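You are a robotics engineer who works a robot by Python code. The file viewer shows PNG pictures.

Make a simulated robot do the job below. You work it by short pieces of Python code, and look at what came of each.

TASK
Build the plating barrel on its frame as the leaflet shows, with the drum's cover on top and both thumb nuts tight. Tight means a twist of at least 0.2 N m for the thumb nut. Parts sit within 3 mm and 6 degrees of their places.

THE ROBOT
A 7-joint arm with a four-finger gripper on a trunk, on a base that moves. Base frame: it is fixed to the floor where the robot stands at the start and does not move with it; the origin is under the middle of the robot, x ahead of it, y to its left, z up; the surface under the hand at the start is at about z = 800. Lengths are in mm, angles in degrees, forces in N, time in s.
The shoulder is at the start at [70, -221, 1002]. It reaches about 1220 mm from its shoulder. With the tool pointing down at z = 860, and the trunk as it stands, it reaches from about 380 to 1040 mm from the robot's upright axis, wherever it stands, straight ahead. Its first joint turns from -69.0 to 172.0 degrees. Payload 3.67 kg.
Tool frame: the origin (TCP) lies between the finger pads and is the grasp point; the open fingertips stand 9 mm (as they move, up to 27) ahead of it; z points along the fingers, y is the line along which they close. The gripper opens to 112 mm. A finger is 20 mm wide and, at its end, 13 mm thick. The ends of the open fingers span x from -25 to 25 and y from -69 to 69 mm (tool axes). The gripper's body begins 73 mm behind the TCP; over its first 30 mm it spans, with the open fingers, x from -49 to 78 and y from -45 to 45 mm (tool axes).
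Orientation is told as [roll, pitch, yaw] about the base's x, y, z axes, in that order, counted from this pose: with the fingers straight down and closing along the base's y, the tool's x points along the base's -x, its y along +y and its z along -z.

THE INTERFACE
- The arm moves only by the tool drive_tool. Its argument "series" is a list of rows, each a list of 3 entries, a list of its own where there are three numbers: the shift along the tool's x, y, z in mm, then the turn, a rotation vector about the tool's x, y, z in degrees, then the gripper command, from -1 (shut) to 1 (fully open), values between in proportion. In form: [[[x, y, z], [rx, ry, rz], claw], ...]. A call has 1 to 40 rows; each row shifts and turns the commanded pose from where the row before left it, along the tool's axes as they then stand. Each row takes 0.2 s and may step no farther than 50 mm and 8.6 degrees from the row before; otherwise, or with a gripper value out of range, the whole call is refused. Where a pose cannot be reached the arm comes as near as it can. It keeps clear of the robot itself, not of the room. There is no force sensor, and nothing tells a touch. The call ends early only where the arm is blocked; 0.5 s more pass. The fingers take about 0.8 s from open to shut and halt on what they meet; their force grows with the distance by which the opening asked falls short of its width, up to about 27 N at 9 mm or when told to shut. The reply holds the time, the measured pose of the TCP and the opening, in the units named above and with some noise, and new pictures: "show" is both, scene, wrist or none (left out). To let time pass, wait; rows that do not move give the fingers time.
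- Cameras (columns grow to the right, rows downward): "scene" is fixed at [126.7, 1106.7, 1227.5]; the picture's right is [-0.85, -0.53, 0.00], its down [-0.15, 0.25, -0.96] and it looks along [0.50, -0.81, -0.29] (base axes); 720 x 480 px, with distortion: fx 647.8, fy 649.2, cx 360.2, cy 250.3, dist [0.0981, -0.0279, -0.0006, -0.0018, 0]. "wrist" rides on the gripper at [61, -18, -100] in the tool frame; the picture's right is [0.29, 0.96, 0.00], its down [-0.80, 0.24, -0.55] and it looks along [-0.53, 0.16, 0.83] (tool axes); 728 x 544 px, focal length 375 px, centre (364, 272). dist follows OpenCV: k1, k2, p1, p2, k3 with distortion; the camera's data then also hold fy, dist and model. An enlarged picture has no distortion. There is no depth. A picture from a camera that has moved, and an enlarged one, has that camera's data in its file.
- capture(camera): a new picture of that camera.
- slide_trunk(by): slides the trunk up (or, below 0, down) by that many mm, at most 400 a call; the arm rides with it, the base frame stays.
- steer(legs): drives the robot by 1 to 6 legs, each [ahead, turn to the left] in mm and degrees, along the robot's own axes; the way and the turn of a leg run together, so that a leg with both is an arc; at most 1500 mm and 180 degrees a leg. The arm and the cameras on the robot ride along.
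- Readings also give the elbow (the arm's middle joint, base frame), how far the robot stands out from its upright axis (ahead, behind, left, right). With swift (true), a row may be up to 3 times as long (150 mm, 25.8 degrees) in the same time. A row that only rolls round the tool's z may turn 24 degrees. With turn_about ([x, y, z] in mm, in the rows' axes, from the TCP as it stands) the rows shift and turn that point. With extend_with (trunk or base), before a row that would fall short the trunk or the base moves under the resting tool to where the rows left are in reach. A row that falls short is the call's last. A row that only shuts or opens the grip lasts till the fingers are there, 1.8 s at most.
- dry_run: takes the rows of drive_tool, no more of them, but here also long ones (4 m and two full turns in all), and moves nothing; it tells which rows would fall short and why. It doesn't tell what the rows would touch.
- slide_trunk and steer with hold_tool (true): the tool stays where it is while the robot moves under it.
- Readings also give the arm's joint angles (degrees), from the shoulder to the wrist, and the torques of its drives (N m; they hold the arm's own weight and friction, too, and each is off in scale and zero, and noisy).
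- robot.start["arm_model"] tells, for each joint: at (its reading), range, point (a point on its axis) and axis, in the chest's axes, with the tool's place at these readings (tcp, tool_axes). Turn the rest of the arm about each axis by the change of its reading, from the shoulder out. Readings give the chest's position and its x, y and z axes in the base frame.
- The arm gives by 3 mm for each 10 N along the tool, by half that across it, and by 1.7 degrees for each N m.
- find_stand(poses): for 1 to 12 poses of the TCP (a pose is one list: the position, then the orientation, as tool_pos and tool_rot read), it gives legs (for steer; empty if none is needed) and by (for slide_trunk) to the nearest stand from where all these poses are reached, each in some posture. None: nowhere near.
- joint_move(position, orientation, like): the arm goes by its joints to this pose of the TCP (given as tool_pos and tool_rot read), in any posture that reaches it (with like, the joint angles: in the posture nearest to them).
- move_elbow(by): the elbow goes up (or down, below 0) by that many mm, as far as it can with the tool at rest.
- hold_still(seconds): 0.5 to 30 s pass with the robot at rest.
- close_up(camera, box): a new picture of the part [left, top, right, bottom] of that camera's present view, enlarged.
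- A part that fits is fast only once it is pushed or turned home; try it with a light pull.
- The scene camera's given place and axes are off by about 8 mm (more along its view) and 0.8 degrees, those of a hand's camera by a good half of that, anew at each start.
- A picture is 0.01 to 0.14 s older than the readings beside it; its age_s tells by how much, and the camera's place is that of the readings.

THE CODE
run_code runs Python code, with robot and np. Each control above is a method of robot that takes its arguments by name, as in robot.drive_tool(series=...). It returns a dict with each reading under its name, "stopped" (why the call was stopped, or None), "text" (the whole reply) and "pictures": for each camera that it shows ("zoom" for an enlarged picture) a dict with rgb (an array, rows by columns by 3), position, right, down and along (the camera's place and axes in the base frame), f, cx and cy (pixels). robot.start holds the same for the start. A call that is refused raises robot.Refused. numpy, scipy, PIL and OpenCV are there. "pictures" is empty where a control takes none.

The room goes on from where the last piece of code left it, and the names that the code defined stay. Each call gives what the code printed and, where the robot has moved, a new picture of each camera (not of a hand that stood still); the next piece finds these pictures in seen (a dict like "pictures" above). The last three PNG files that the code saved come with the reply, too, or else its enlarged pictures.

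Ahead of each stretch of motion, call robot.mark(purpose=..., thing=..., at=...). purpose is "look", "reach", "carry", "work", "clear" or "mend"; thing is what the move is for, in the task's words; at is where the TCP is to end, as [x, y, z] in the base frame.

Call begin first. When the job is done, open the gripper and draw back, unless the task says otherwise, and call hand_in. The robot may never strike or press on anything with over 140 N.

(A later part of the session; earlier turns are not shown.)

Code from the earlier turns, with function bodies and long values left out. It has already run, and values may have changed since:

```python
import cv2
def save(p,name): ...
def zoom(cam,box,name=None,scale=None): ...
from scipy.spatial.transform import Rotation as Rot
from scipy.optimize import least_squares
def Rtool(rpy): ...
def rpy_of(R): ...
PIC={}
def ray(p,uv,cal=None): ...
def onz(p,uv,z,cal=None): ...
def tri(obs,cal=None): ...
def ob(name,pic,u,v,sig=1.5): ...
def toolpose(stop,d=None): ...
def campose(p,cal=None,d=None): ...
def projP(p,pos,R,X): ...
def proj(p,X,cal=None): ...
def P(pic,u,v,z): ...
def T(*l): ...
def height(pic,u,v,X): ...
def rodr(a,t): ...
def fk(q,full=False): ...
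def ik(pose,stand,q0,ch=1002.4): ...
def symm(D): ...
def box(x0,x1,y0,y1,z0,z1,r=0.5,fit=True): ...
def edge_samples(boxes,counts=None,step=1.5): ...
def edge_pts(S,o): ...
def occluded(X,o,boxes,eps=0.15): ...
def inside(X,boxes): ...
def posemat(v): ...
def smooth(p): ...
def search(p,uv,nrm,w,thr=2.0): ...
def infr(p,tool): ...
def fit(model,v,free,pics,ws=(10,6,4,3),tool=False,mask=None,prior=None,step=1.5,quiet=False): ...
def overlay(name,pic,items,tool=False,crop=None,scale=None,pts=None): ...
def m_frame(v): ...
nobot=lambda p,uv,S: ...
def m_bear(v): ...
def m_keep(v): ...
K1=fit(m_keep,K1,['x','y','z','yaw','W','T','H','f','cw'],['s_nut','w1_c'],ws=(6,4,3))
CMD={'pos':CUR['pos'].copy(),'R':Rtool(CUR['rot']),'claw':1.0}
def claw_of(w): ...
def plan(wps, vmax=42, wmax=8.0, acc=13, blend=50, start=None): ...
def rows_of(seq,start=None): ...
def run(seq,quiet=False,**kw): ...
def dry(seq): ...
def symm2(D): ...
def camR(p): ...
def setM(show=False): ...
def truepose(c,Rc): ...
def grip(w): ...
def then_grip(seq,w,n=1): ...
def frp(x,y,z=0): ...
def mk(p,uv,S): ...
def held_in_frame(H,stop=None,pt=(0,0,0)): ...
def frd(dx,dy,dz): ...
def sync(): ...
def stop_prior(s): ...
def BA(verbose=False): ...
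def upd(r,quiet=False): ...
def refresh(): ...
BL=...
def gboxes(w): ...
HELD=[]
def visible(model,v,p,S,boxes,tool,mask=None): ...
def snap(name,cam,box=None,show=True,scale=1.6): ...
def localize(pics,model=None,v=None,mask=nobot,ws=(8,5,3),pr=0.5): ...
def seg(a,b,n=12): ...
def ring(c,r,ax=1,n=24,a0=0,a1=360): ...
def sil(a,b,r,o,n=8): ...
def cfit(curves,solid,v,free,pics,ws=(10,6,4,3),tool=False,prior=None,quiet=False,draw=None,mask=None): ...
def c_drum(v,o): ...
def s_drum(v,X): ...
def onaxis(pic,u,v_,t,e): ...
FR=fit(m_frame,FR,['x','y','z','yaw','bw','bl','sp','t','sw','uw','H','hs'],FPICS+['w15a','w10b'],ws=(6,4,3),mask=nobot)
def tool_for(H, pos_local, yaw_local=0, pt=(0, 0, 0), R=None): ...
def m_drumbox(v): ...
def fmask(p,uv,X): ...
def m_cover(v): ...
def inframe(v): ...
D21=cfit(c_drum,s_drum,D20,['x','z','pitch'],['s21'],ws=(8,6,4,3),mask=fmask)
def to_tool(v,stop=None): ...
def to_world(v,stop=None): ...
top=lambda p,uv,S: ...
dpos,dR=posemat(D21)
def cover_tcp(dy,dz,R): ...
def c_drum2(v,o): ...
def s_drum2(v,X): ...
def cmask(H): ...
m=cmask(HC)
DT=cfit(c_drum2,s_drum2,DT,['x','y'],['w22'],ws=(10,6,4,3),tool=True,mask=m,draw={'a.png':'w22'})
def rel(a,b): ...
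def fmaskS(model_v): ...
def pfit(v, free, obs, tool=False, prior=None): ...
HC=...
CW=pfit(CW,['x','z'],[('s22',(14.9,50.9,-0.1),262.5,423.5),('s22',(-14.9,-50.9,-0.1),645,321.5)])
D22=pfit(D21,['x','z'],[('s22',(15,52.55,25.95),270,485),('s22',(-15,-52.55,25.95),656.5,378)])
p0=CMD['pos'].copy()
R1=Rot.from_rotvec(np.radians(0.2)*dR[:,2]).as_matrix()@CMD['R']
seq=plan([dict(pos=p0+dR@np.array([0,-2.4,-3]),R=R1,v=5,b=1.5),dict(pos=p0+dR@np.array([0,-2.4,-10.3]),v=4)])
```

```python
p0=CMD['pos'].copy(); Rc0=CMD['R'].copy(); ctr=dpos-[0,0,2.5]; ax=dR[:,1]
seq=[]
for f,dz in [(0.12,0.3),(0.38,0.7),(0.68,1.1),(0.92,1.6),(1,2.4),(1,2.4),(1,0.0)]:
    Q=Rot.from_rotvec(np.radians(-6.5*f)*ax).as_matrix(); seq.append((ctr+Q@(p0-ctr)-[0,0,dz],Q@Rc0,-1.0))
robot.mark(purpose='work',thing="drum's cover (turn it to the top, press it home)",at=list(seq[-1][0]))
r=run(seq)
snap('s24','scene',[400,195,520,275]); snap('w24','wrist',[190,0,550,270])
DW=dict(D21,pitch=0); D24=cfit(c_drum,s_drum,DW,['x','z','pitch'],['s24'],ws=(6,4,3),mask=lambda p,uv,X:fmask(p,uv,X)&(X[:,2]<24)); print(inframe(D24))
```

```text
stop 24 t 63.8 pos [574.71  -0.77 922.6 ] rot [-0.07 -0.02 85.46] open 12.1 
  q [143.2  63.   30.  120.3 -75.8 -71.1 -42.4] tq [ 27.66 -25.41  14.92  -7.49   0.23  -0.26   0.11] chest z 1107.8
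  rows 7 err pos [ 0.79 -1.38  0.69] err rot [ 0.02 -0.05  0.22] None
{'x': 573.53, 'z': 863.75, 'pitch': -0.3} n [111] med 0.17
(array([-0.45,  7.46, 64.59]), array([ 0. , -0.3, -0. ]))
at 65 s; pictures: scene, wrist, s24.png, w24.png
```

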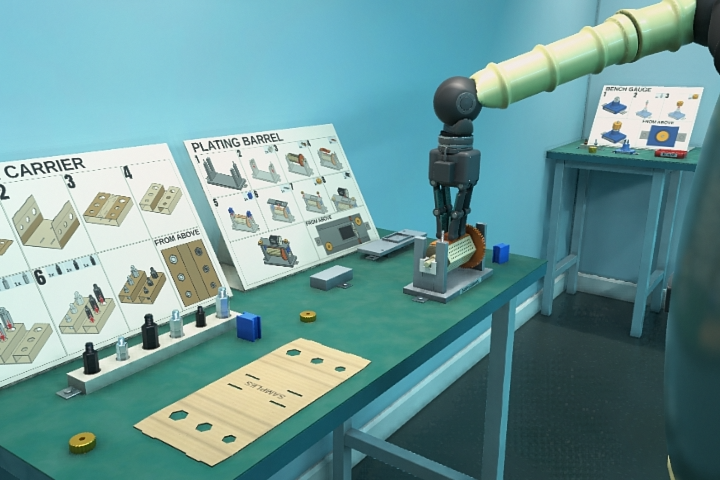

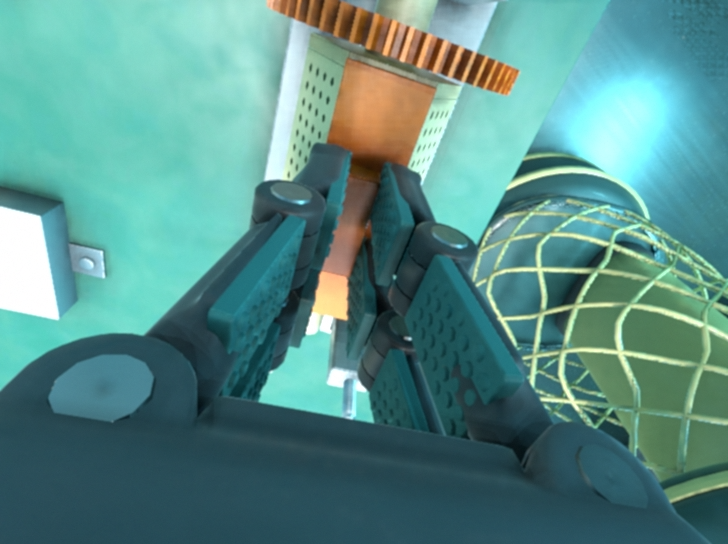

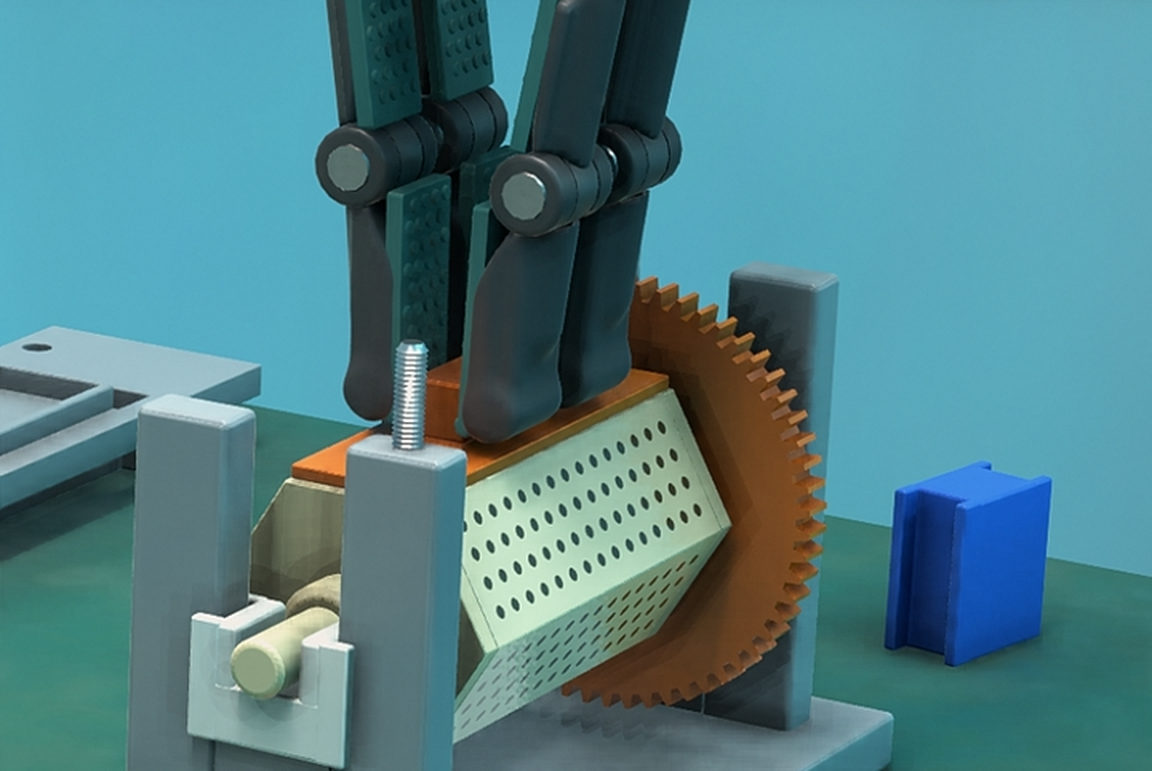

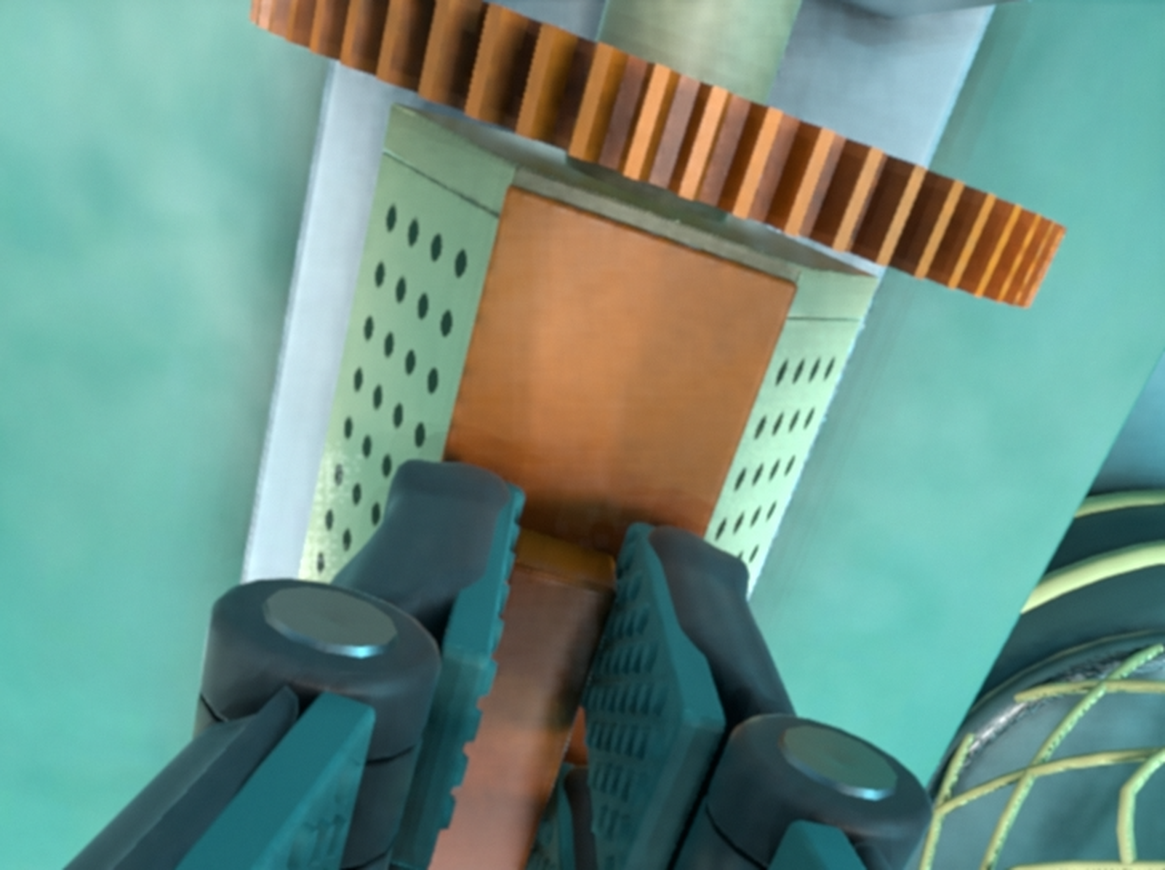

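```python
HELD[:]=[]
p0=CMD['pos'].copy()
robot.mark(purpose='clear',thing="drum's cover",at=[p0[0],p0[1],970])
r=run([(p0+[0,0,dz],CMD['R'],claw_of(w)) for w,dz in ((8,0.2),(12,0.4),(16,0.5),(22,0.5),(28,0.5))])
snap('s25','scene',[400,195,520,275])
D25=cfit(c_drum,s_drum,D24,['x','z','pitch'],['s25'],ws=(8,6,4,3),mask=lambda p,uv,X:fmask(p,uv,X)&(X[:,2]<24)); print(inframe(D25))
K1=fit(m_keep,dict(K1,x=742.3,y=389,z=800),['x','y','z','yaw','W','T','H','f','cw'],['s_nut','w1_c'],ws=(12,8,5,3))
K2=dict(K1,x=535,y=-192,yaw=74.5)
K2=fit(m_keep,K2,['x','y','z','yaw'],['s_frame2','w10k'],ws=(20,14,8,5,3))
overlay('a.png','w10k',[(m_keep,K2)])
```

```text
stop 25 t 66.8 pos [574.27  -0.46 922.96] rot [-0.02  0.23 85.47] open 28.0 
  q [142.7  63.3  30.8 120.4 -76.2 -71.7 -42.1] tq [ 27.89 -24.84  16.48  -7.04   0.19  -0.3    0.09] chest z 1107.9
  rows 5 err pos [ 0.36 -1.07  0.54] err rot [-0.23  0.01  0.24] None
{'x': 574.23, 'z': 863.72, 'pitch': -0.73} n [112] med 0.57
(array([ 0.25,  7.52, 64.55]), array([ 0.  , -0.73,  0.  ]))
{'x': 742.57, 'y': 389.43, 'z': 799.83, 'yaw': -2.36, 'W': 33.76, 'T': 18.94, 'H': 36.97, 'f': 3.18, 'cw': 23.33} n [219, 191] med 0.19
{'x': 535.56, 'y': -191.05, 'z': 799.38, 'yaw': 74.64} n [218, 225] med 0.52
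at 67 s; pictures: scene, wrist, s25.png, a.png
```

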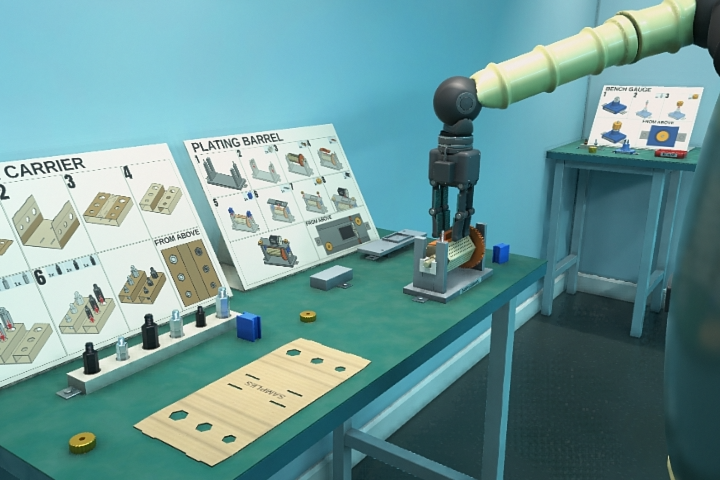

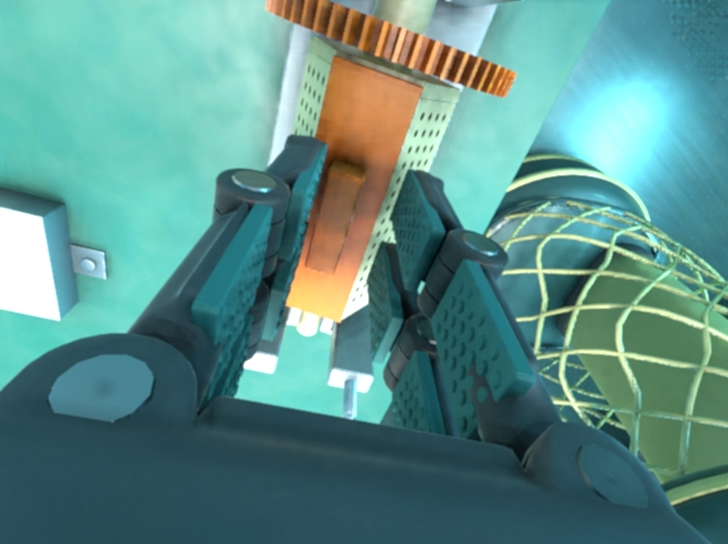

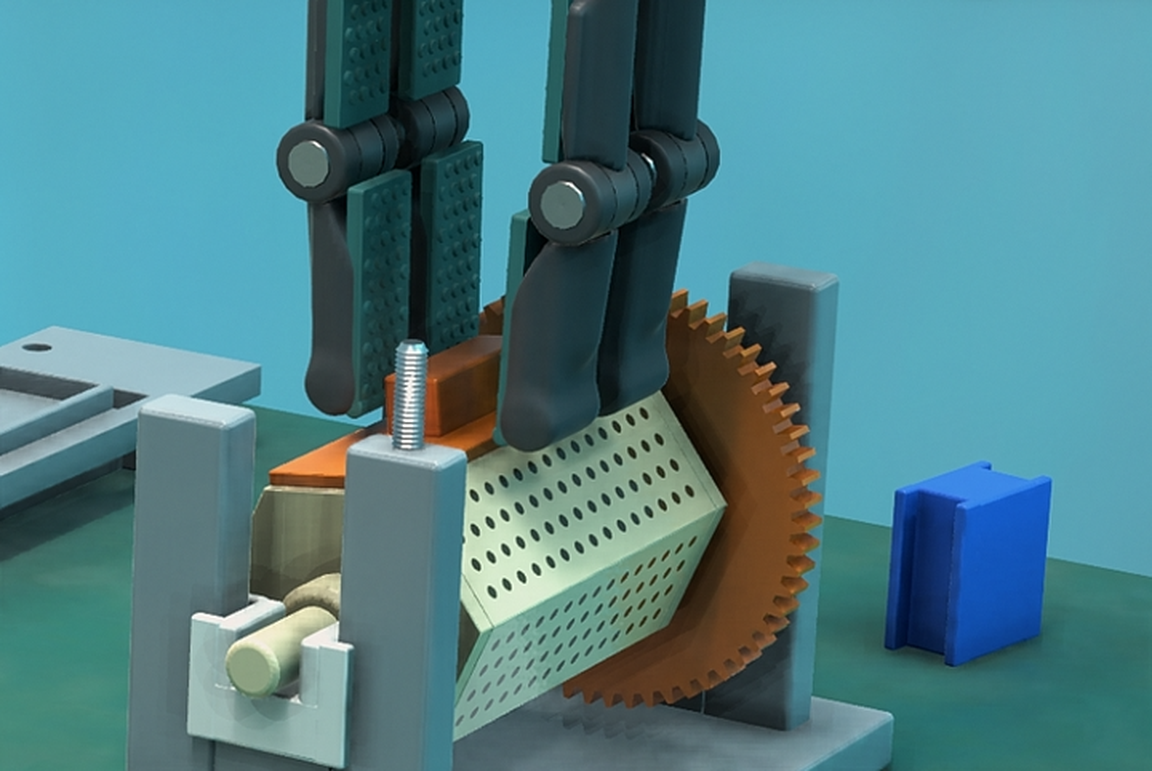

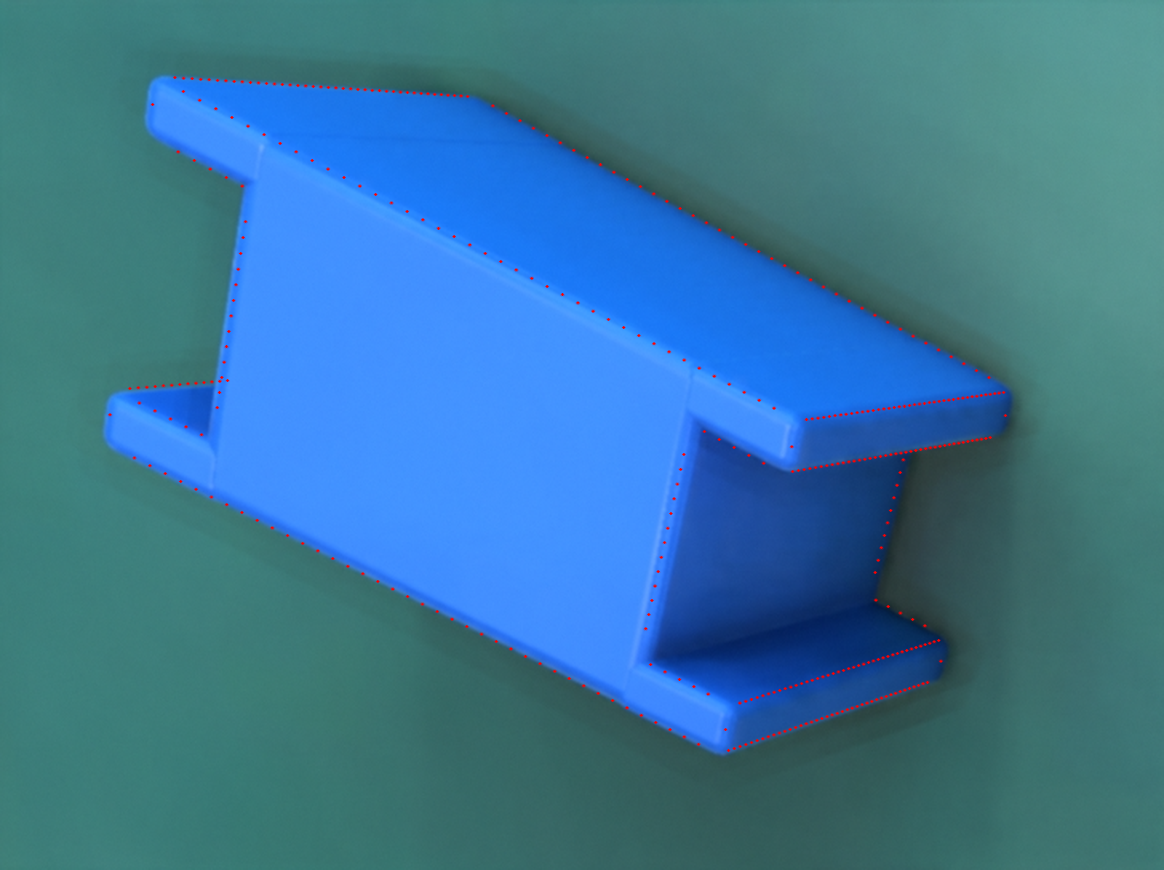

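```python
DW=dict(D21,pitch=7.5)
D25=cfit(c_drum,s_drum,DW,['x','z','pitch'],['s25'],ws=(6,4,3),mask=lambda p,uv,X:fmask(p,uv,X)&(X[:,2]<24)); print(inframe(D25))
snap('w25','wrist',[230,0,530,225]); snap('s25z','scene',[415,252,445,278])
DT=to_tool(D25); HCt=dict(DT); 
DT=cfit(c_drum2,s_drum2,DT,['x','y','z'],['w25'],ws=(8,6,4,3),tool=True,prior={'z':0.3},draw={'a.png':'w25'}); print(inframe(to_world(DT)))
```

```text
{'x': 574.49, 'z': 863.7, 'pitch': 7.57} n [110] med 0.23
(array([ 0.51,  7.54, 64.54]), array([-0.  ,  7.57,  0.  ]))
{'x': -1.33, 'y': -0.39, 'z': 58.66} n [105] med 0.28
(array([ 0.86,  6.82, 65.13]), array([0.  , 7.57, 0.  ]))
at 67 s; pictures: w25.png, s25z.png, a.png
```

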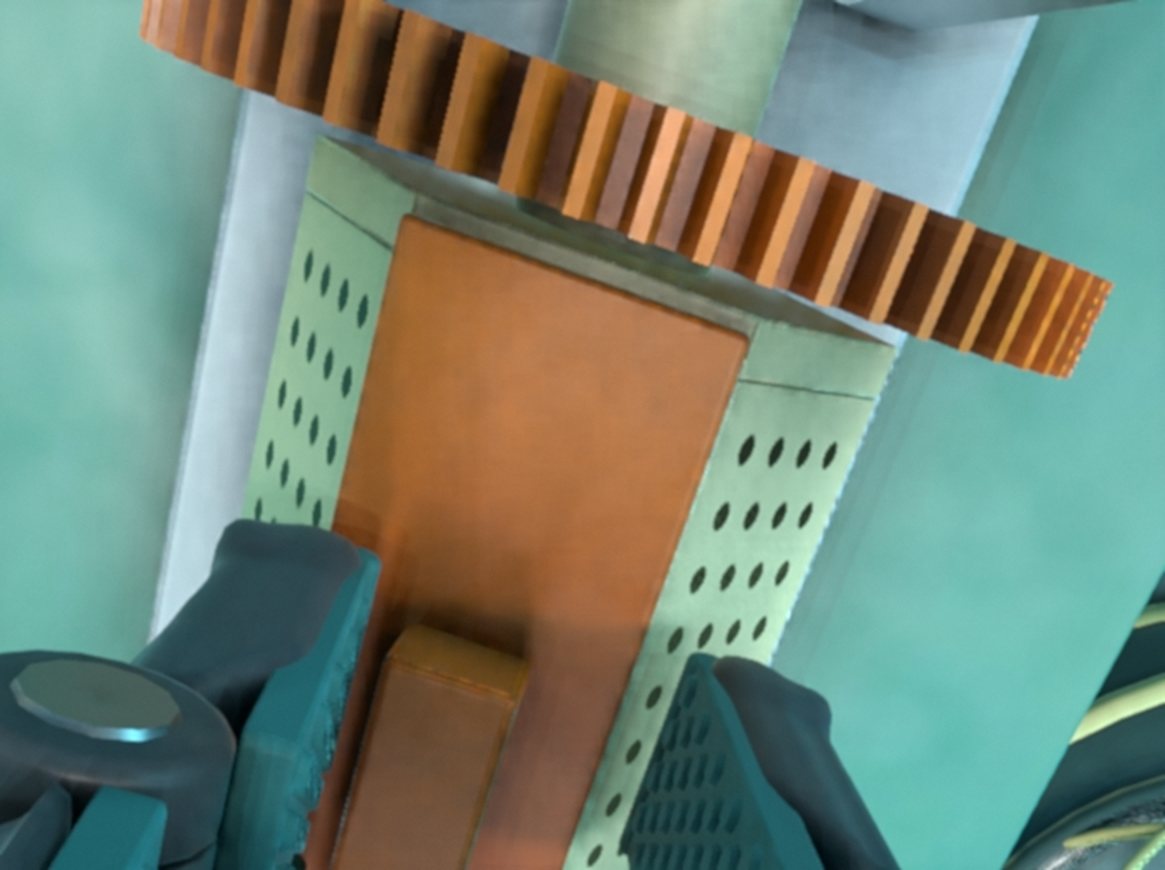

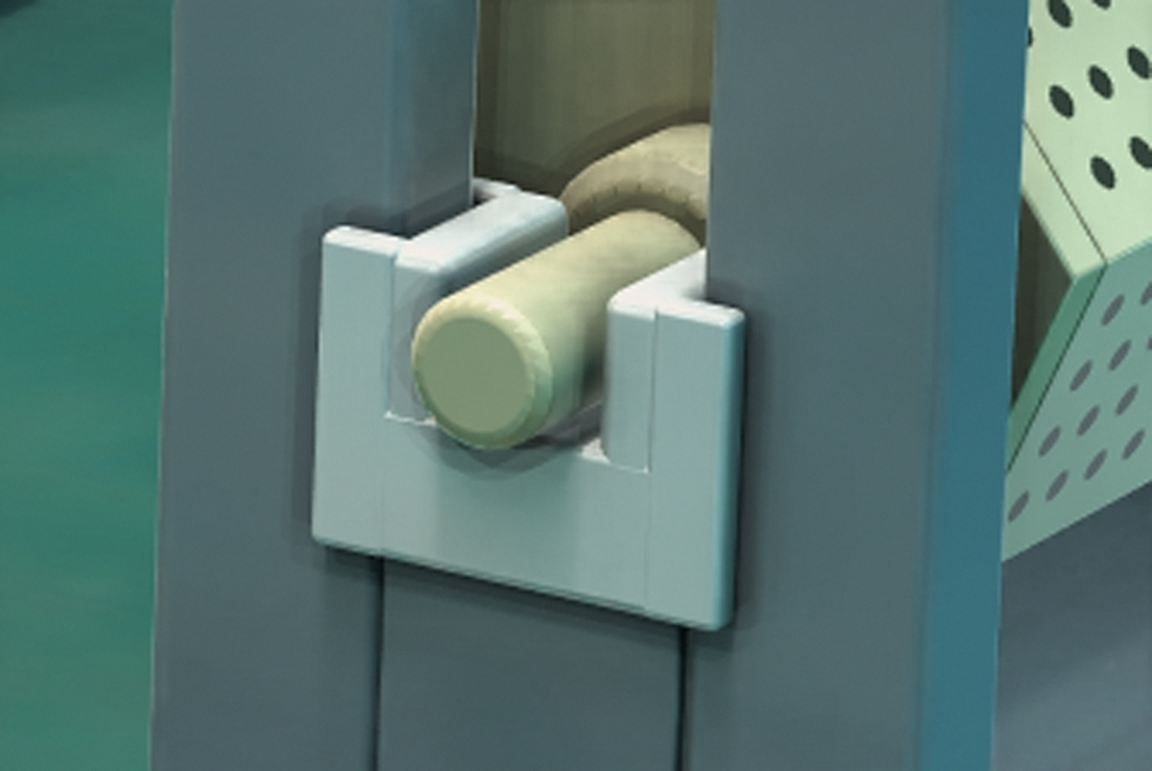

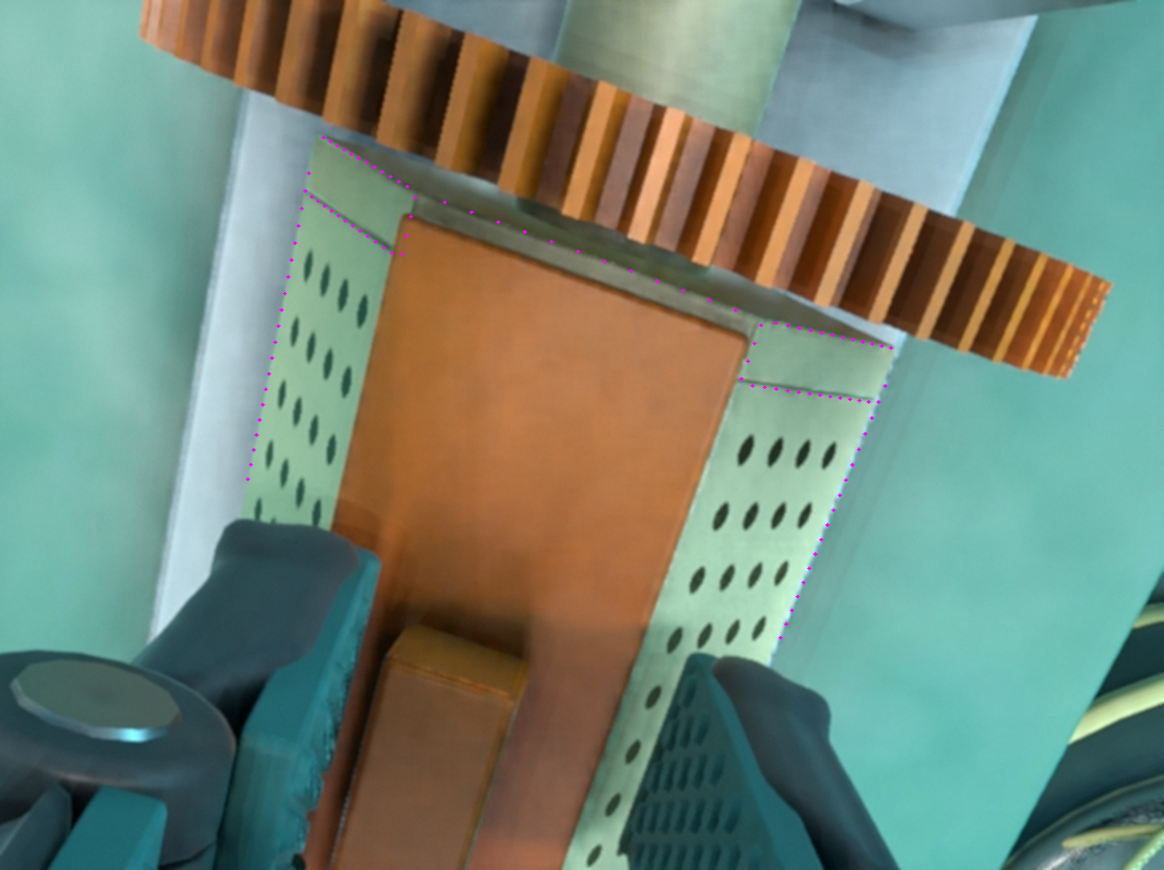

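```python
p0=CMD['pos'].copy(); Rv=CMD['R'].copy(); ex=frd(1,0,0); ay=frd(0,1,0)
A0=p0+ex*0.55-np.array([0,0,58.5])      # drum axis in commanded coordinates
def about(ang,dx=0,dz=0):
    Q=Rot.from_rotvec(np.radians(ang)*ay).as_matrix(); return A0+Q@np.array([0,0,58.5])+ex*dx+np.array([0,0,dz]),Q@Rv
robot.mark(purpose='mend',thing='drum (rolled off level in its bearings)',at=list(about(1.3,0.5)[0]))
seq=[(*about(a),claw_of(w)) for a,w in [(2,28),(5.5,24),(7.5,19),(7.5,0)]]
seq+=[(*about(a,dx,dz),-1.0) for a,dx,dz in [(7.5,0.4,-1.5),(6.3,0.7,-2.2),(4.3,0.8,-2.2),(2.3,0.8,-2.2),(1.3,0.8,-2.2)]]
r=run(seq)
def shaft(name):
    p=snap(name,'scene',[415,252,445,278],show=False); a=cv2.cvtColor(PIC['s25z']['rgb'],cv2.COLOR_RGB2LAB).astype(np.float32); b=cv2.cvtColor(p['rgb'],cv2.COLOR_RGB2LAB).astype(np.float32); out=[]
    for (x0,y0,x1,y1) in [(262,185,340,272),(190,270,260,355)]:
        m=cv2.matchTemplate(b[y0-15:y1+15,x0-30:x1+30],a[y0:y1,x0:x1],cv2.TM_CCOEFF_NORMED); j,i=np.unravel_index(m.argmax(),m.shape)
        i2=min(max(i,1),m.shape[1]-2); d=0.5*(m[j,i2-1]-m[j,i2+1])/(m[j,i2-1]-2*m[j,i2]+m[j,i2+1]); out.append(i2+d-30)
    c=frp(0,95,64.5); k=(proj(p,c+ex)-proj(p,c))[0,0]; print('shaft dx, bearing dx vs rolled state',np.array(out)/k)
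def drum_angle(name,init,show=False):
    snap(name,'scene',[400,195,520,275],show=show); global DW; DW=dict(D25,pitch=init)
    D=cfit(c_drum,s_drum,DW,['x','z','pitch'],[name],ws=(6,4,3),mask=lambda p,uv,X:fmask(p,uv,X)&(X[:,2]<24)); print('drum',inframe(D)); return D
shaft('s26z'); D26=drum_angle('s26',1.5,True)
```

```text
stop 26 t 69.4 pos [576.89  -0.68 923.09] rot [ 1.26 -0.15 85.3 ] open 12.0 
  q [142.4  62.4  30.4 119.2 -74.4 -71.6 -43.2] tq [ 26.4  -24.71  14.37  -7.37  -0.17  -0.23   0.08] chest z 1107.9
  rows 9 err pos [ 0.31 -1.06  2.89] err rot [ 0.14 -0.04  0.07] None
shaft dx, bearing dx vs rolled state [-0.25  0.32]
{'x': 574.29, 'z': 863.82, 'pitch': 2.24} n [110] med 0.21
drum (array([ 0.31,  7.53, 64.65]), array([0.  , 2.24, 0.  ]))
at 70 s; pictures: scene, wrist, s26.png
```

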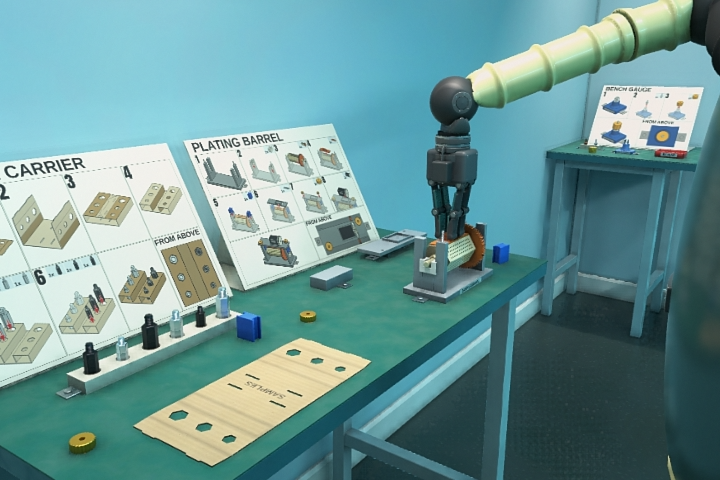

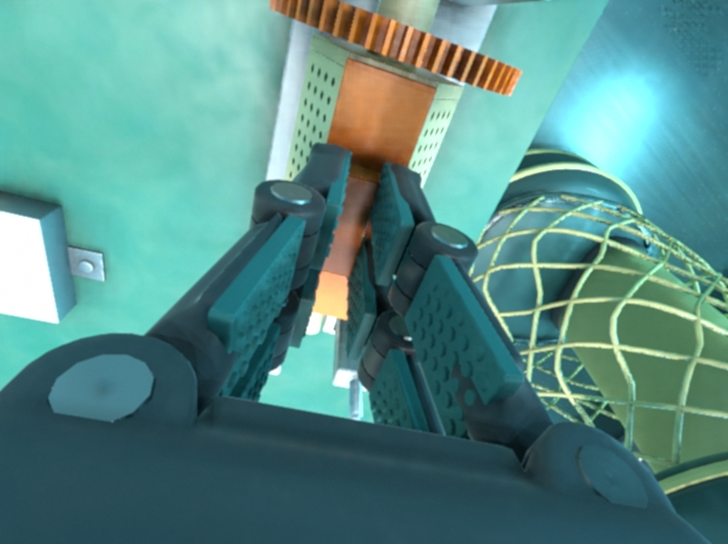

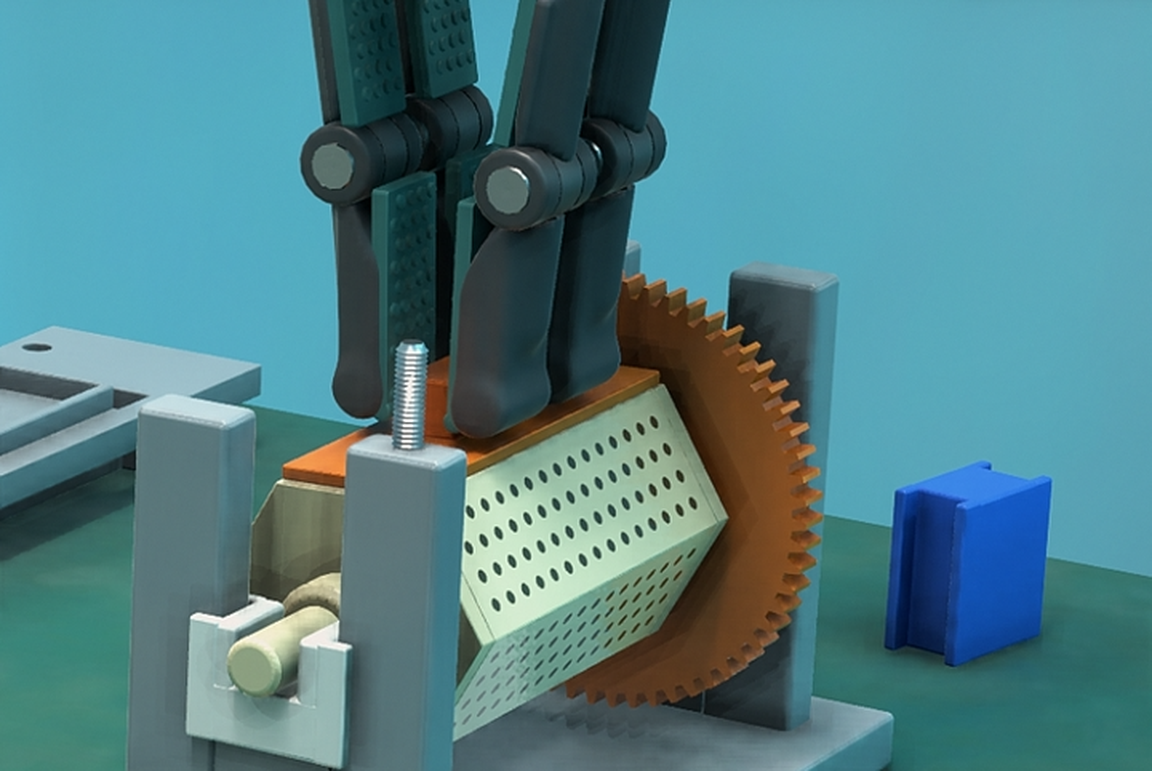

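```python
def c_shaftend(v,o): return [ring([0,0,0],v['r1'],n=40)]+sil([0,-1.5,0],[0,-8,0],v['rs'],o,6)
for pn in ['s25z','s26z']:
    c=frp(0.4,7.3+88,64.6); S_=dict(x=c[0],y=c[1],z=c[2],yaw=FR['yaw'],r1=4.8,rs=5.85)
    S_=cfit(c_shaftend,lambda v,X:np.zeros(len(X),bool),S_,['x','z','r1','rs'],[pn],ws=(10,6,4),draw={'a.png':pn})
    Bq=fit(m_bear,dict(BL,nw=13.8),['x','z','nw','W','nh'],[pn],ws=(10,6,4),mask=lambda p,uv,S:(S[:,1]>5)&(S[:,2]>0.5)|((np.abs(S[:,0]-7)<0.7)&(S[:,2]>23)),step=0.5)
    print(pn,inframe(S_)[0],inframe(Bq)[0])
overlay('b.png',pn,[(m_bear,Bq)])
```

```text
{'x': 582.13, 'z': 863.57, 'r1': 4.72, 'rs': 5.9} n [51] med 0.62
{'x': 580.22, 'z': 845.94, 'nw': 13.66, 'W': 33.82, 'nh': 11.41} n [254] med 0.5
s25z [ 0.55 95.31 64.4 ] [-0.03 79.98 46.78]
{'x': 582.06, 'z': 863.57, 'r1': 5.01, 'rs': 5.91} n [52] med 0.75
{'x': 580.51, 'z': 845.89, 'nw': 13.63, 'W': 33.84, 'nh': 11.59} n [258] med 0.46
s26z [ 0.48 95.31 64.4 ] [ 0.26 80.   46.72]
at 70 s; pictures: a.png, b.png
```

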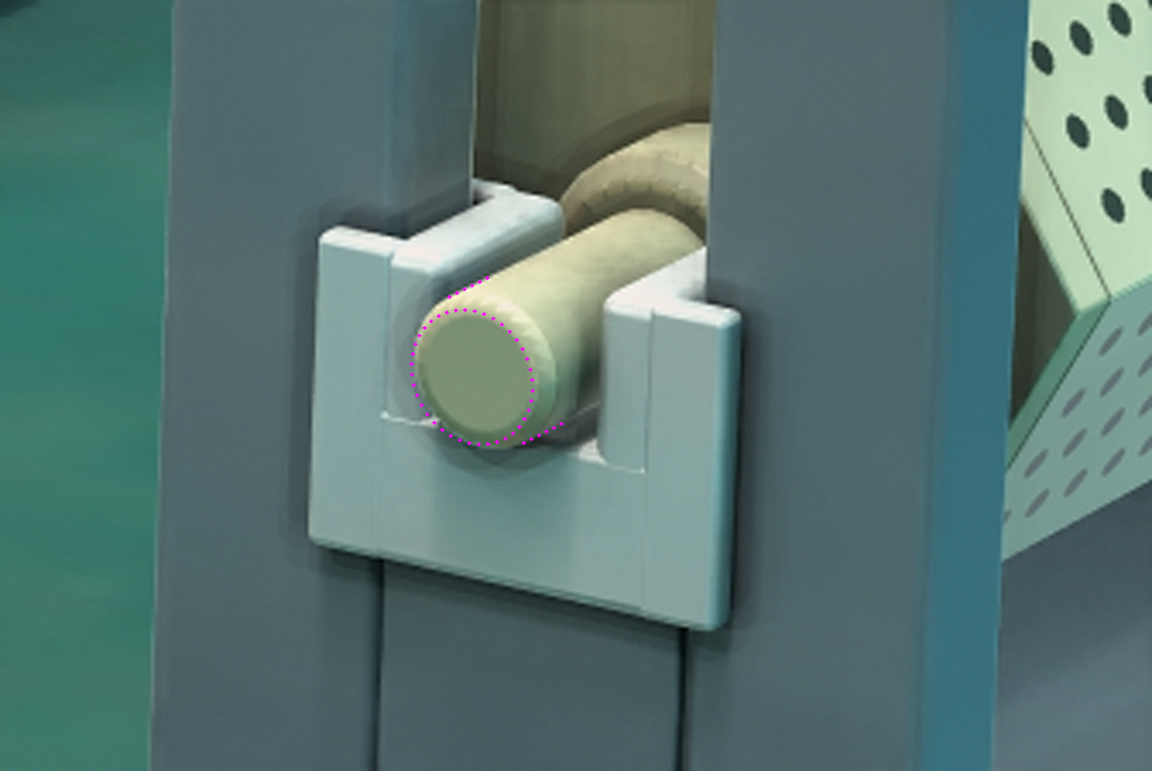

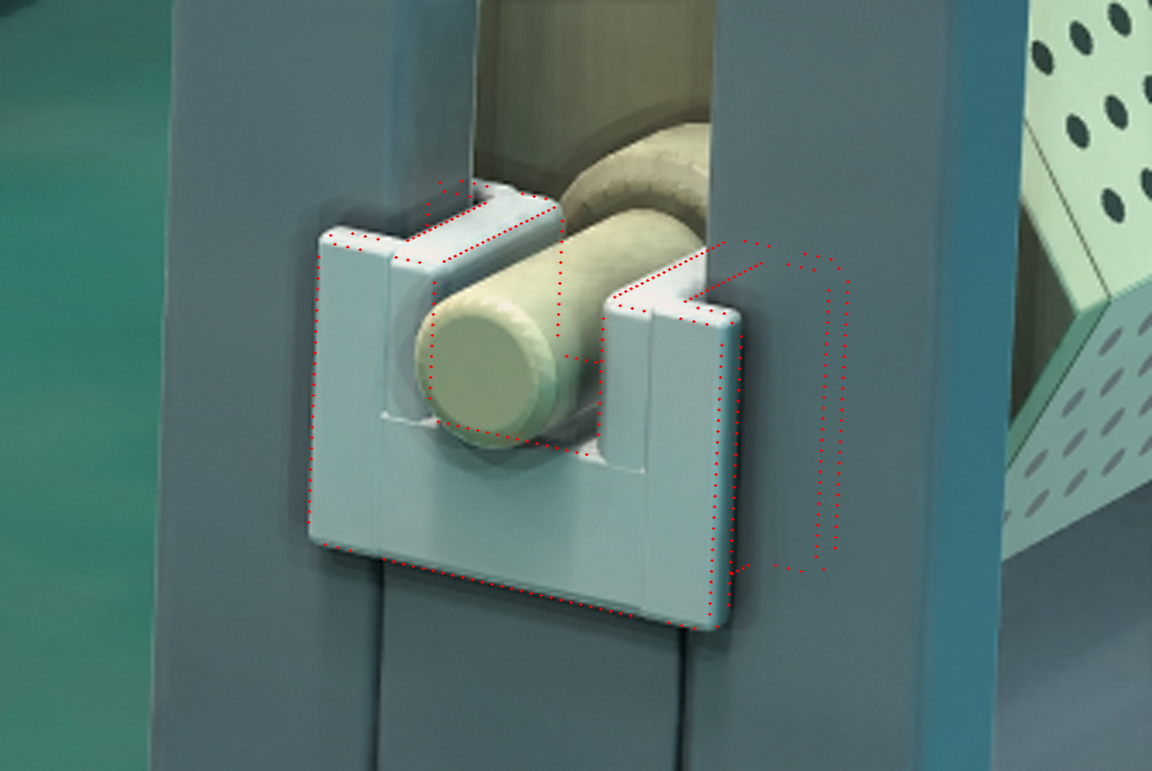

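```python
snap('s26y','scene',[418,238,448,262]); snap('s26x','scene',[455,225,485,250]);
```

```text
at 73 s; pictures: s26y.png, s26x.png
```

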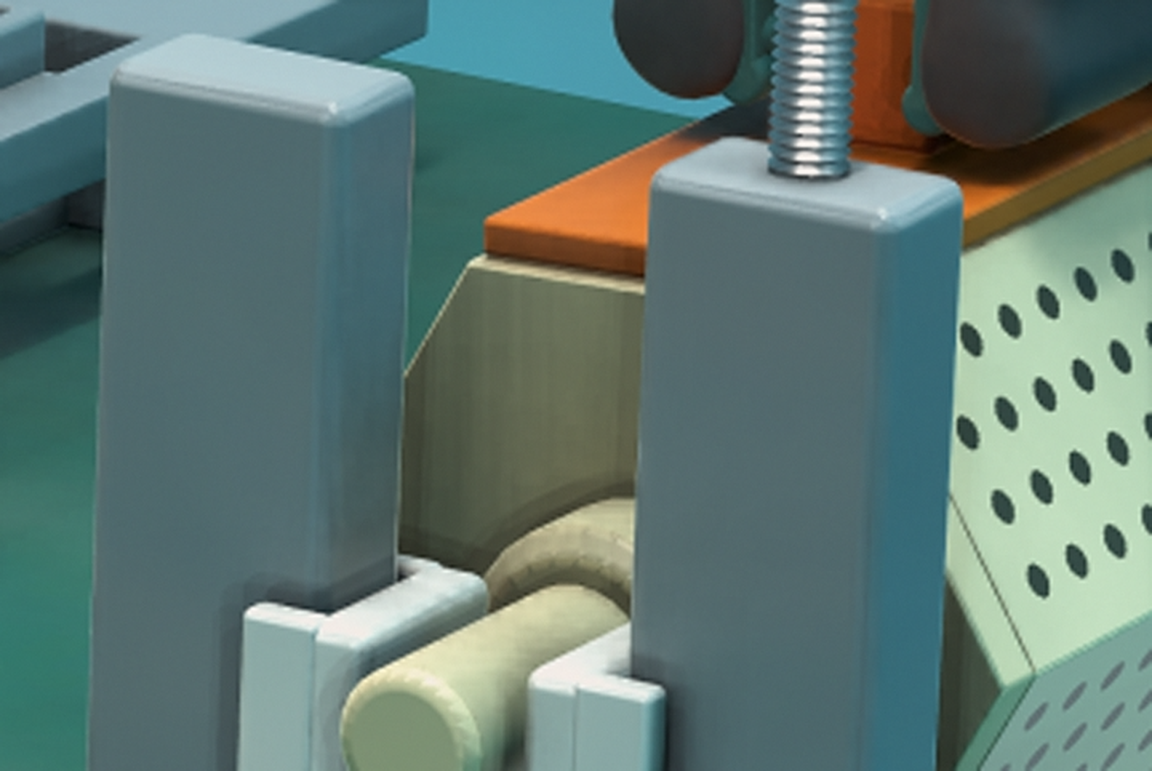

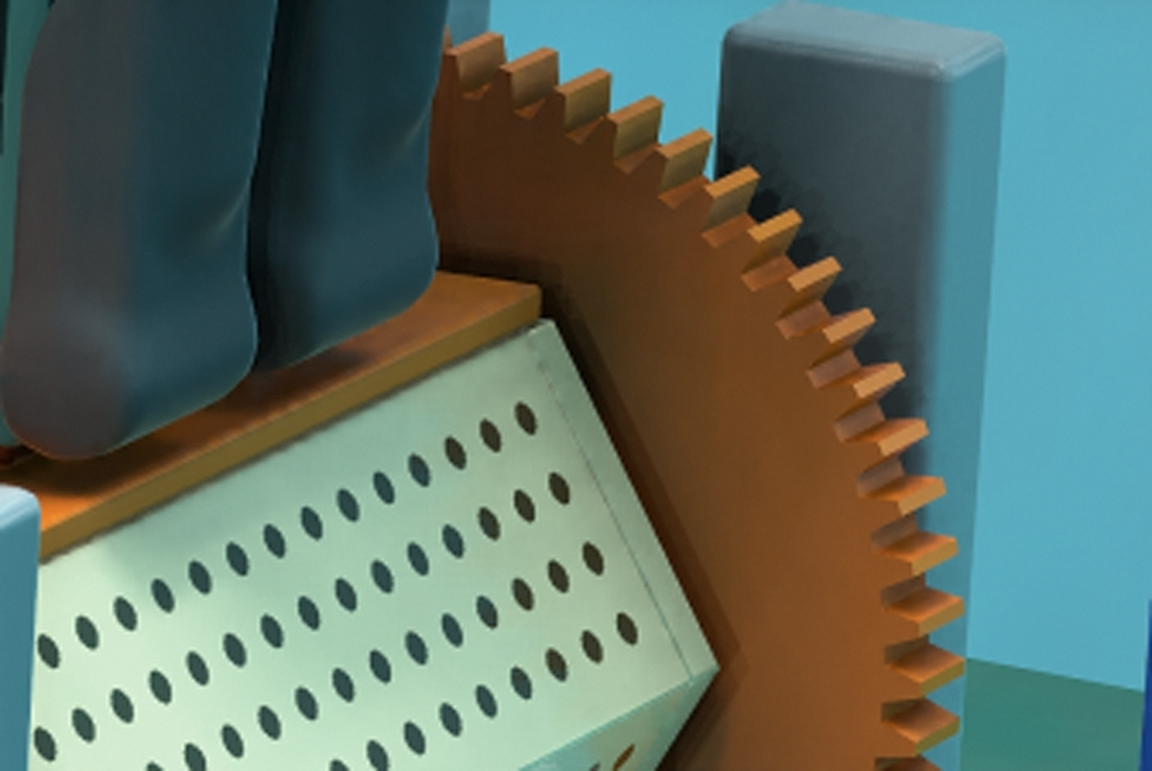

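```python
seq=[(*about(a,dx,dz),-1.0) for a,dx,dz in [(0.9,1.2,-1.6),(0.3,1.7,-1.2),(0.0,1.9,-1.0)]]
r=run(seq)
shaft('s27z'); D27=drum_angle('s27',1.5,False); snap('s27y','scene',[418,238,448,262]);
```

```text
stop 27 t 76.8 pos [576.28  -0.15 922.18] rot [ 0.44  0.08 85.3 ] open 12.0 
  q [142.8  62.7  30.2 119.7 -75.2 -71.2 -42.8] tq [ 27.36 -24.75  15.86  -8.34  -0.29   0.41   0.1 ] chest z 1108.0
  rows 3 err pos [-0.08 -0.55  0.76] err rot [-0.04  0.46  0.07] None
shaft dx, bearing dx vs rolled state [-0.    0.48]
{'x': 574.51, 'z': 863.82, 'pitch': 1.55} n [111] med 0.16
drum (array([ 0.54,  7.55, 64.66]), array([-0.  ,  1.55,  0.  ]))
at 77 s; pictures: scene, wrist, s27y.png
```

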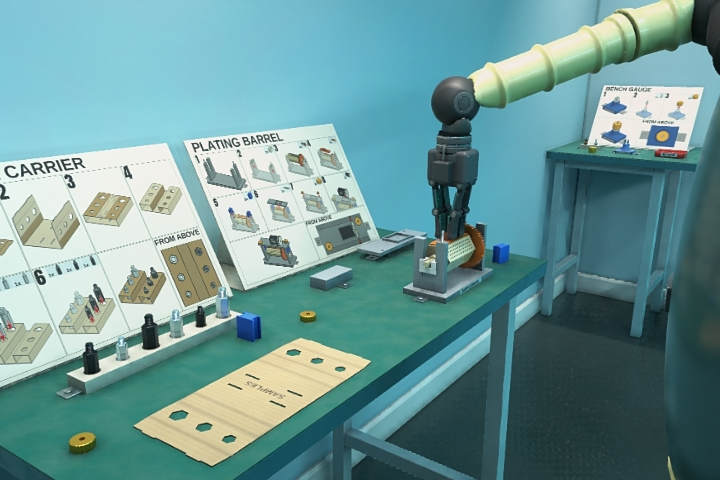

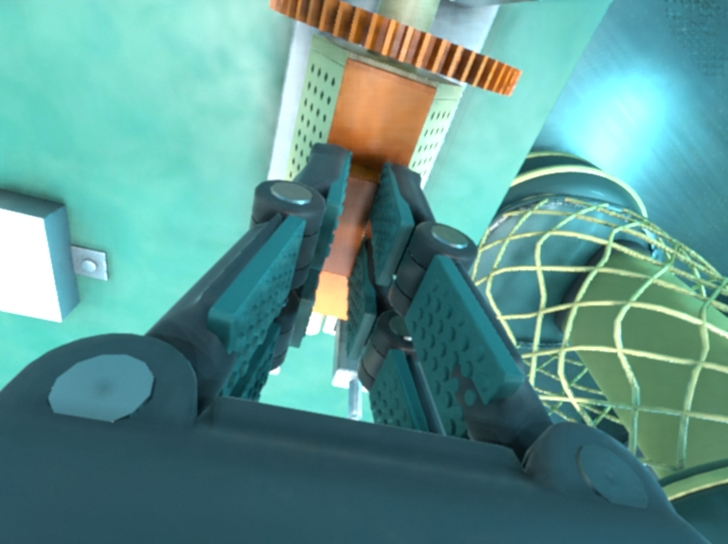

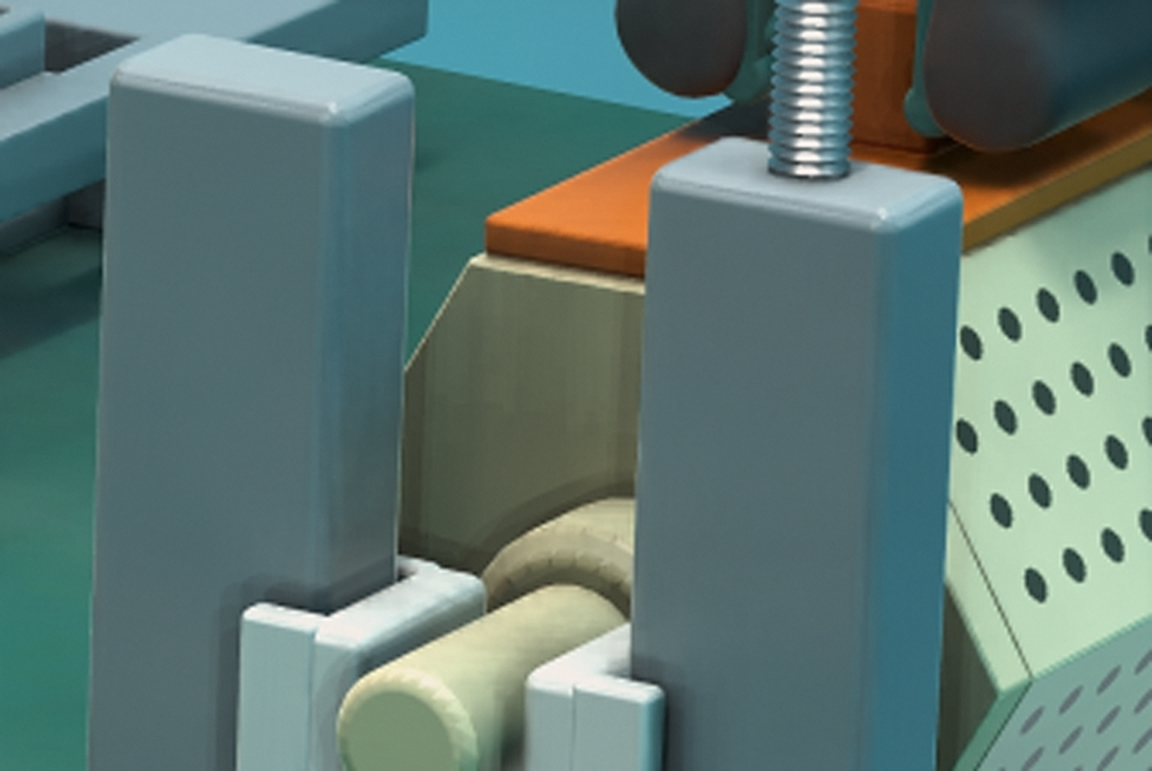

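```python
seq=[(*about(a,dx,dz),-1.0) for a,dx,dz in [(0.0,2.0,0.2),(0.0,2.1,0.9),(0.0,2.0,0.7),(0.3,1.5,0.3)]]
r=run(seq)
shaft('s28z'); D28=drum_angle('s28',1.0,False); snap('s28y','scene',[418,238,448,262]);
```

```text
stop 28 t 77.8 pos [576.32  -0.02 922.34] rot [ 0.53 -0.01 85.3 ] open 12.0 
  q [142.8  62.6  30.2 119.7 -75.1 -71.2 -42.8] tq [ 28.69 -25.06  16.43  -7.59  -0.37   0.17   0.25] chest z 1107.9
  rows 4 err pos [ 0.06 -0.43 -0.38] err rot [0.03 0.24 0.07] None
shaft dx, bearing dx vs rolled state [-0.    0.55]
{'x': 574.58, 'z': 863.92, 'pitch': 1.42} n [112] med 0.22
drum (array([ 0.6 ,  7.55, 64.76]), array([-0.  ,  1.42,  0.  ]))
at 78 s; pictures: scene, wrist, s28y.png
```

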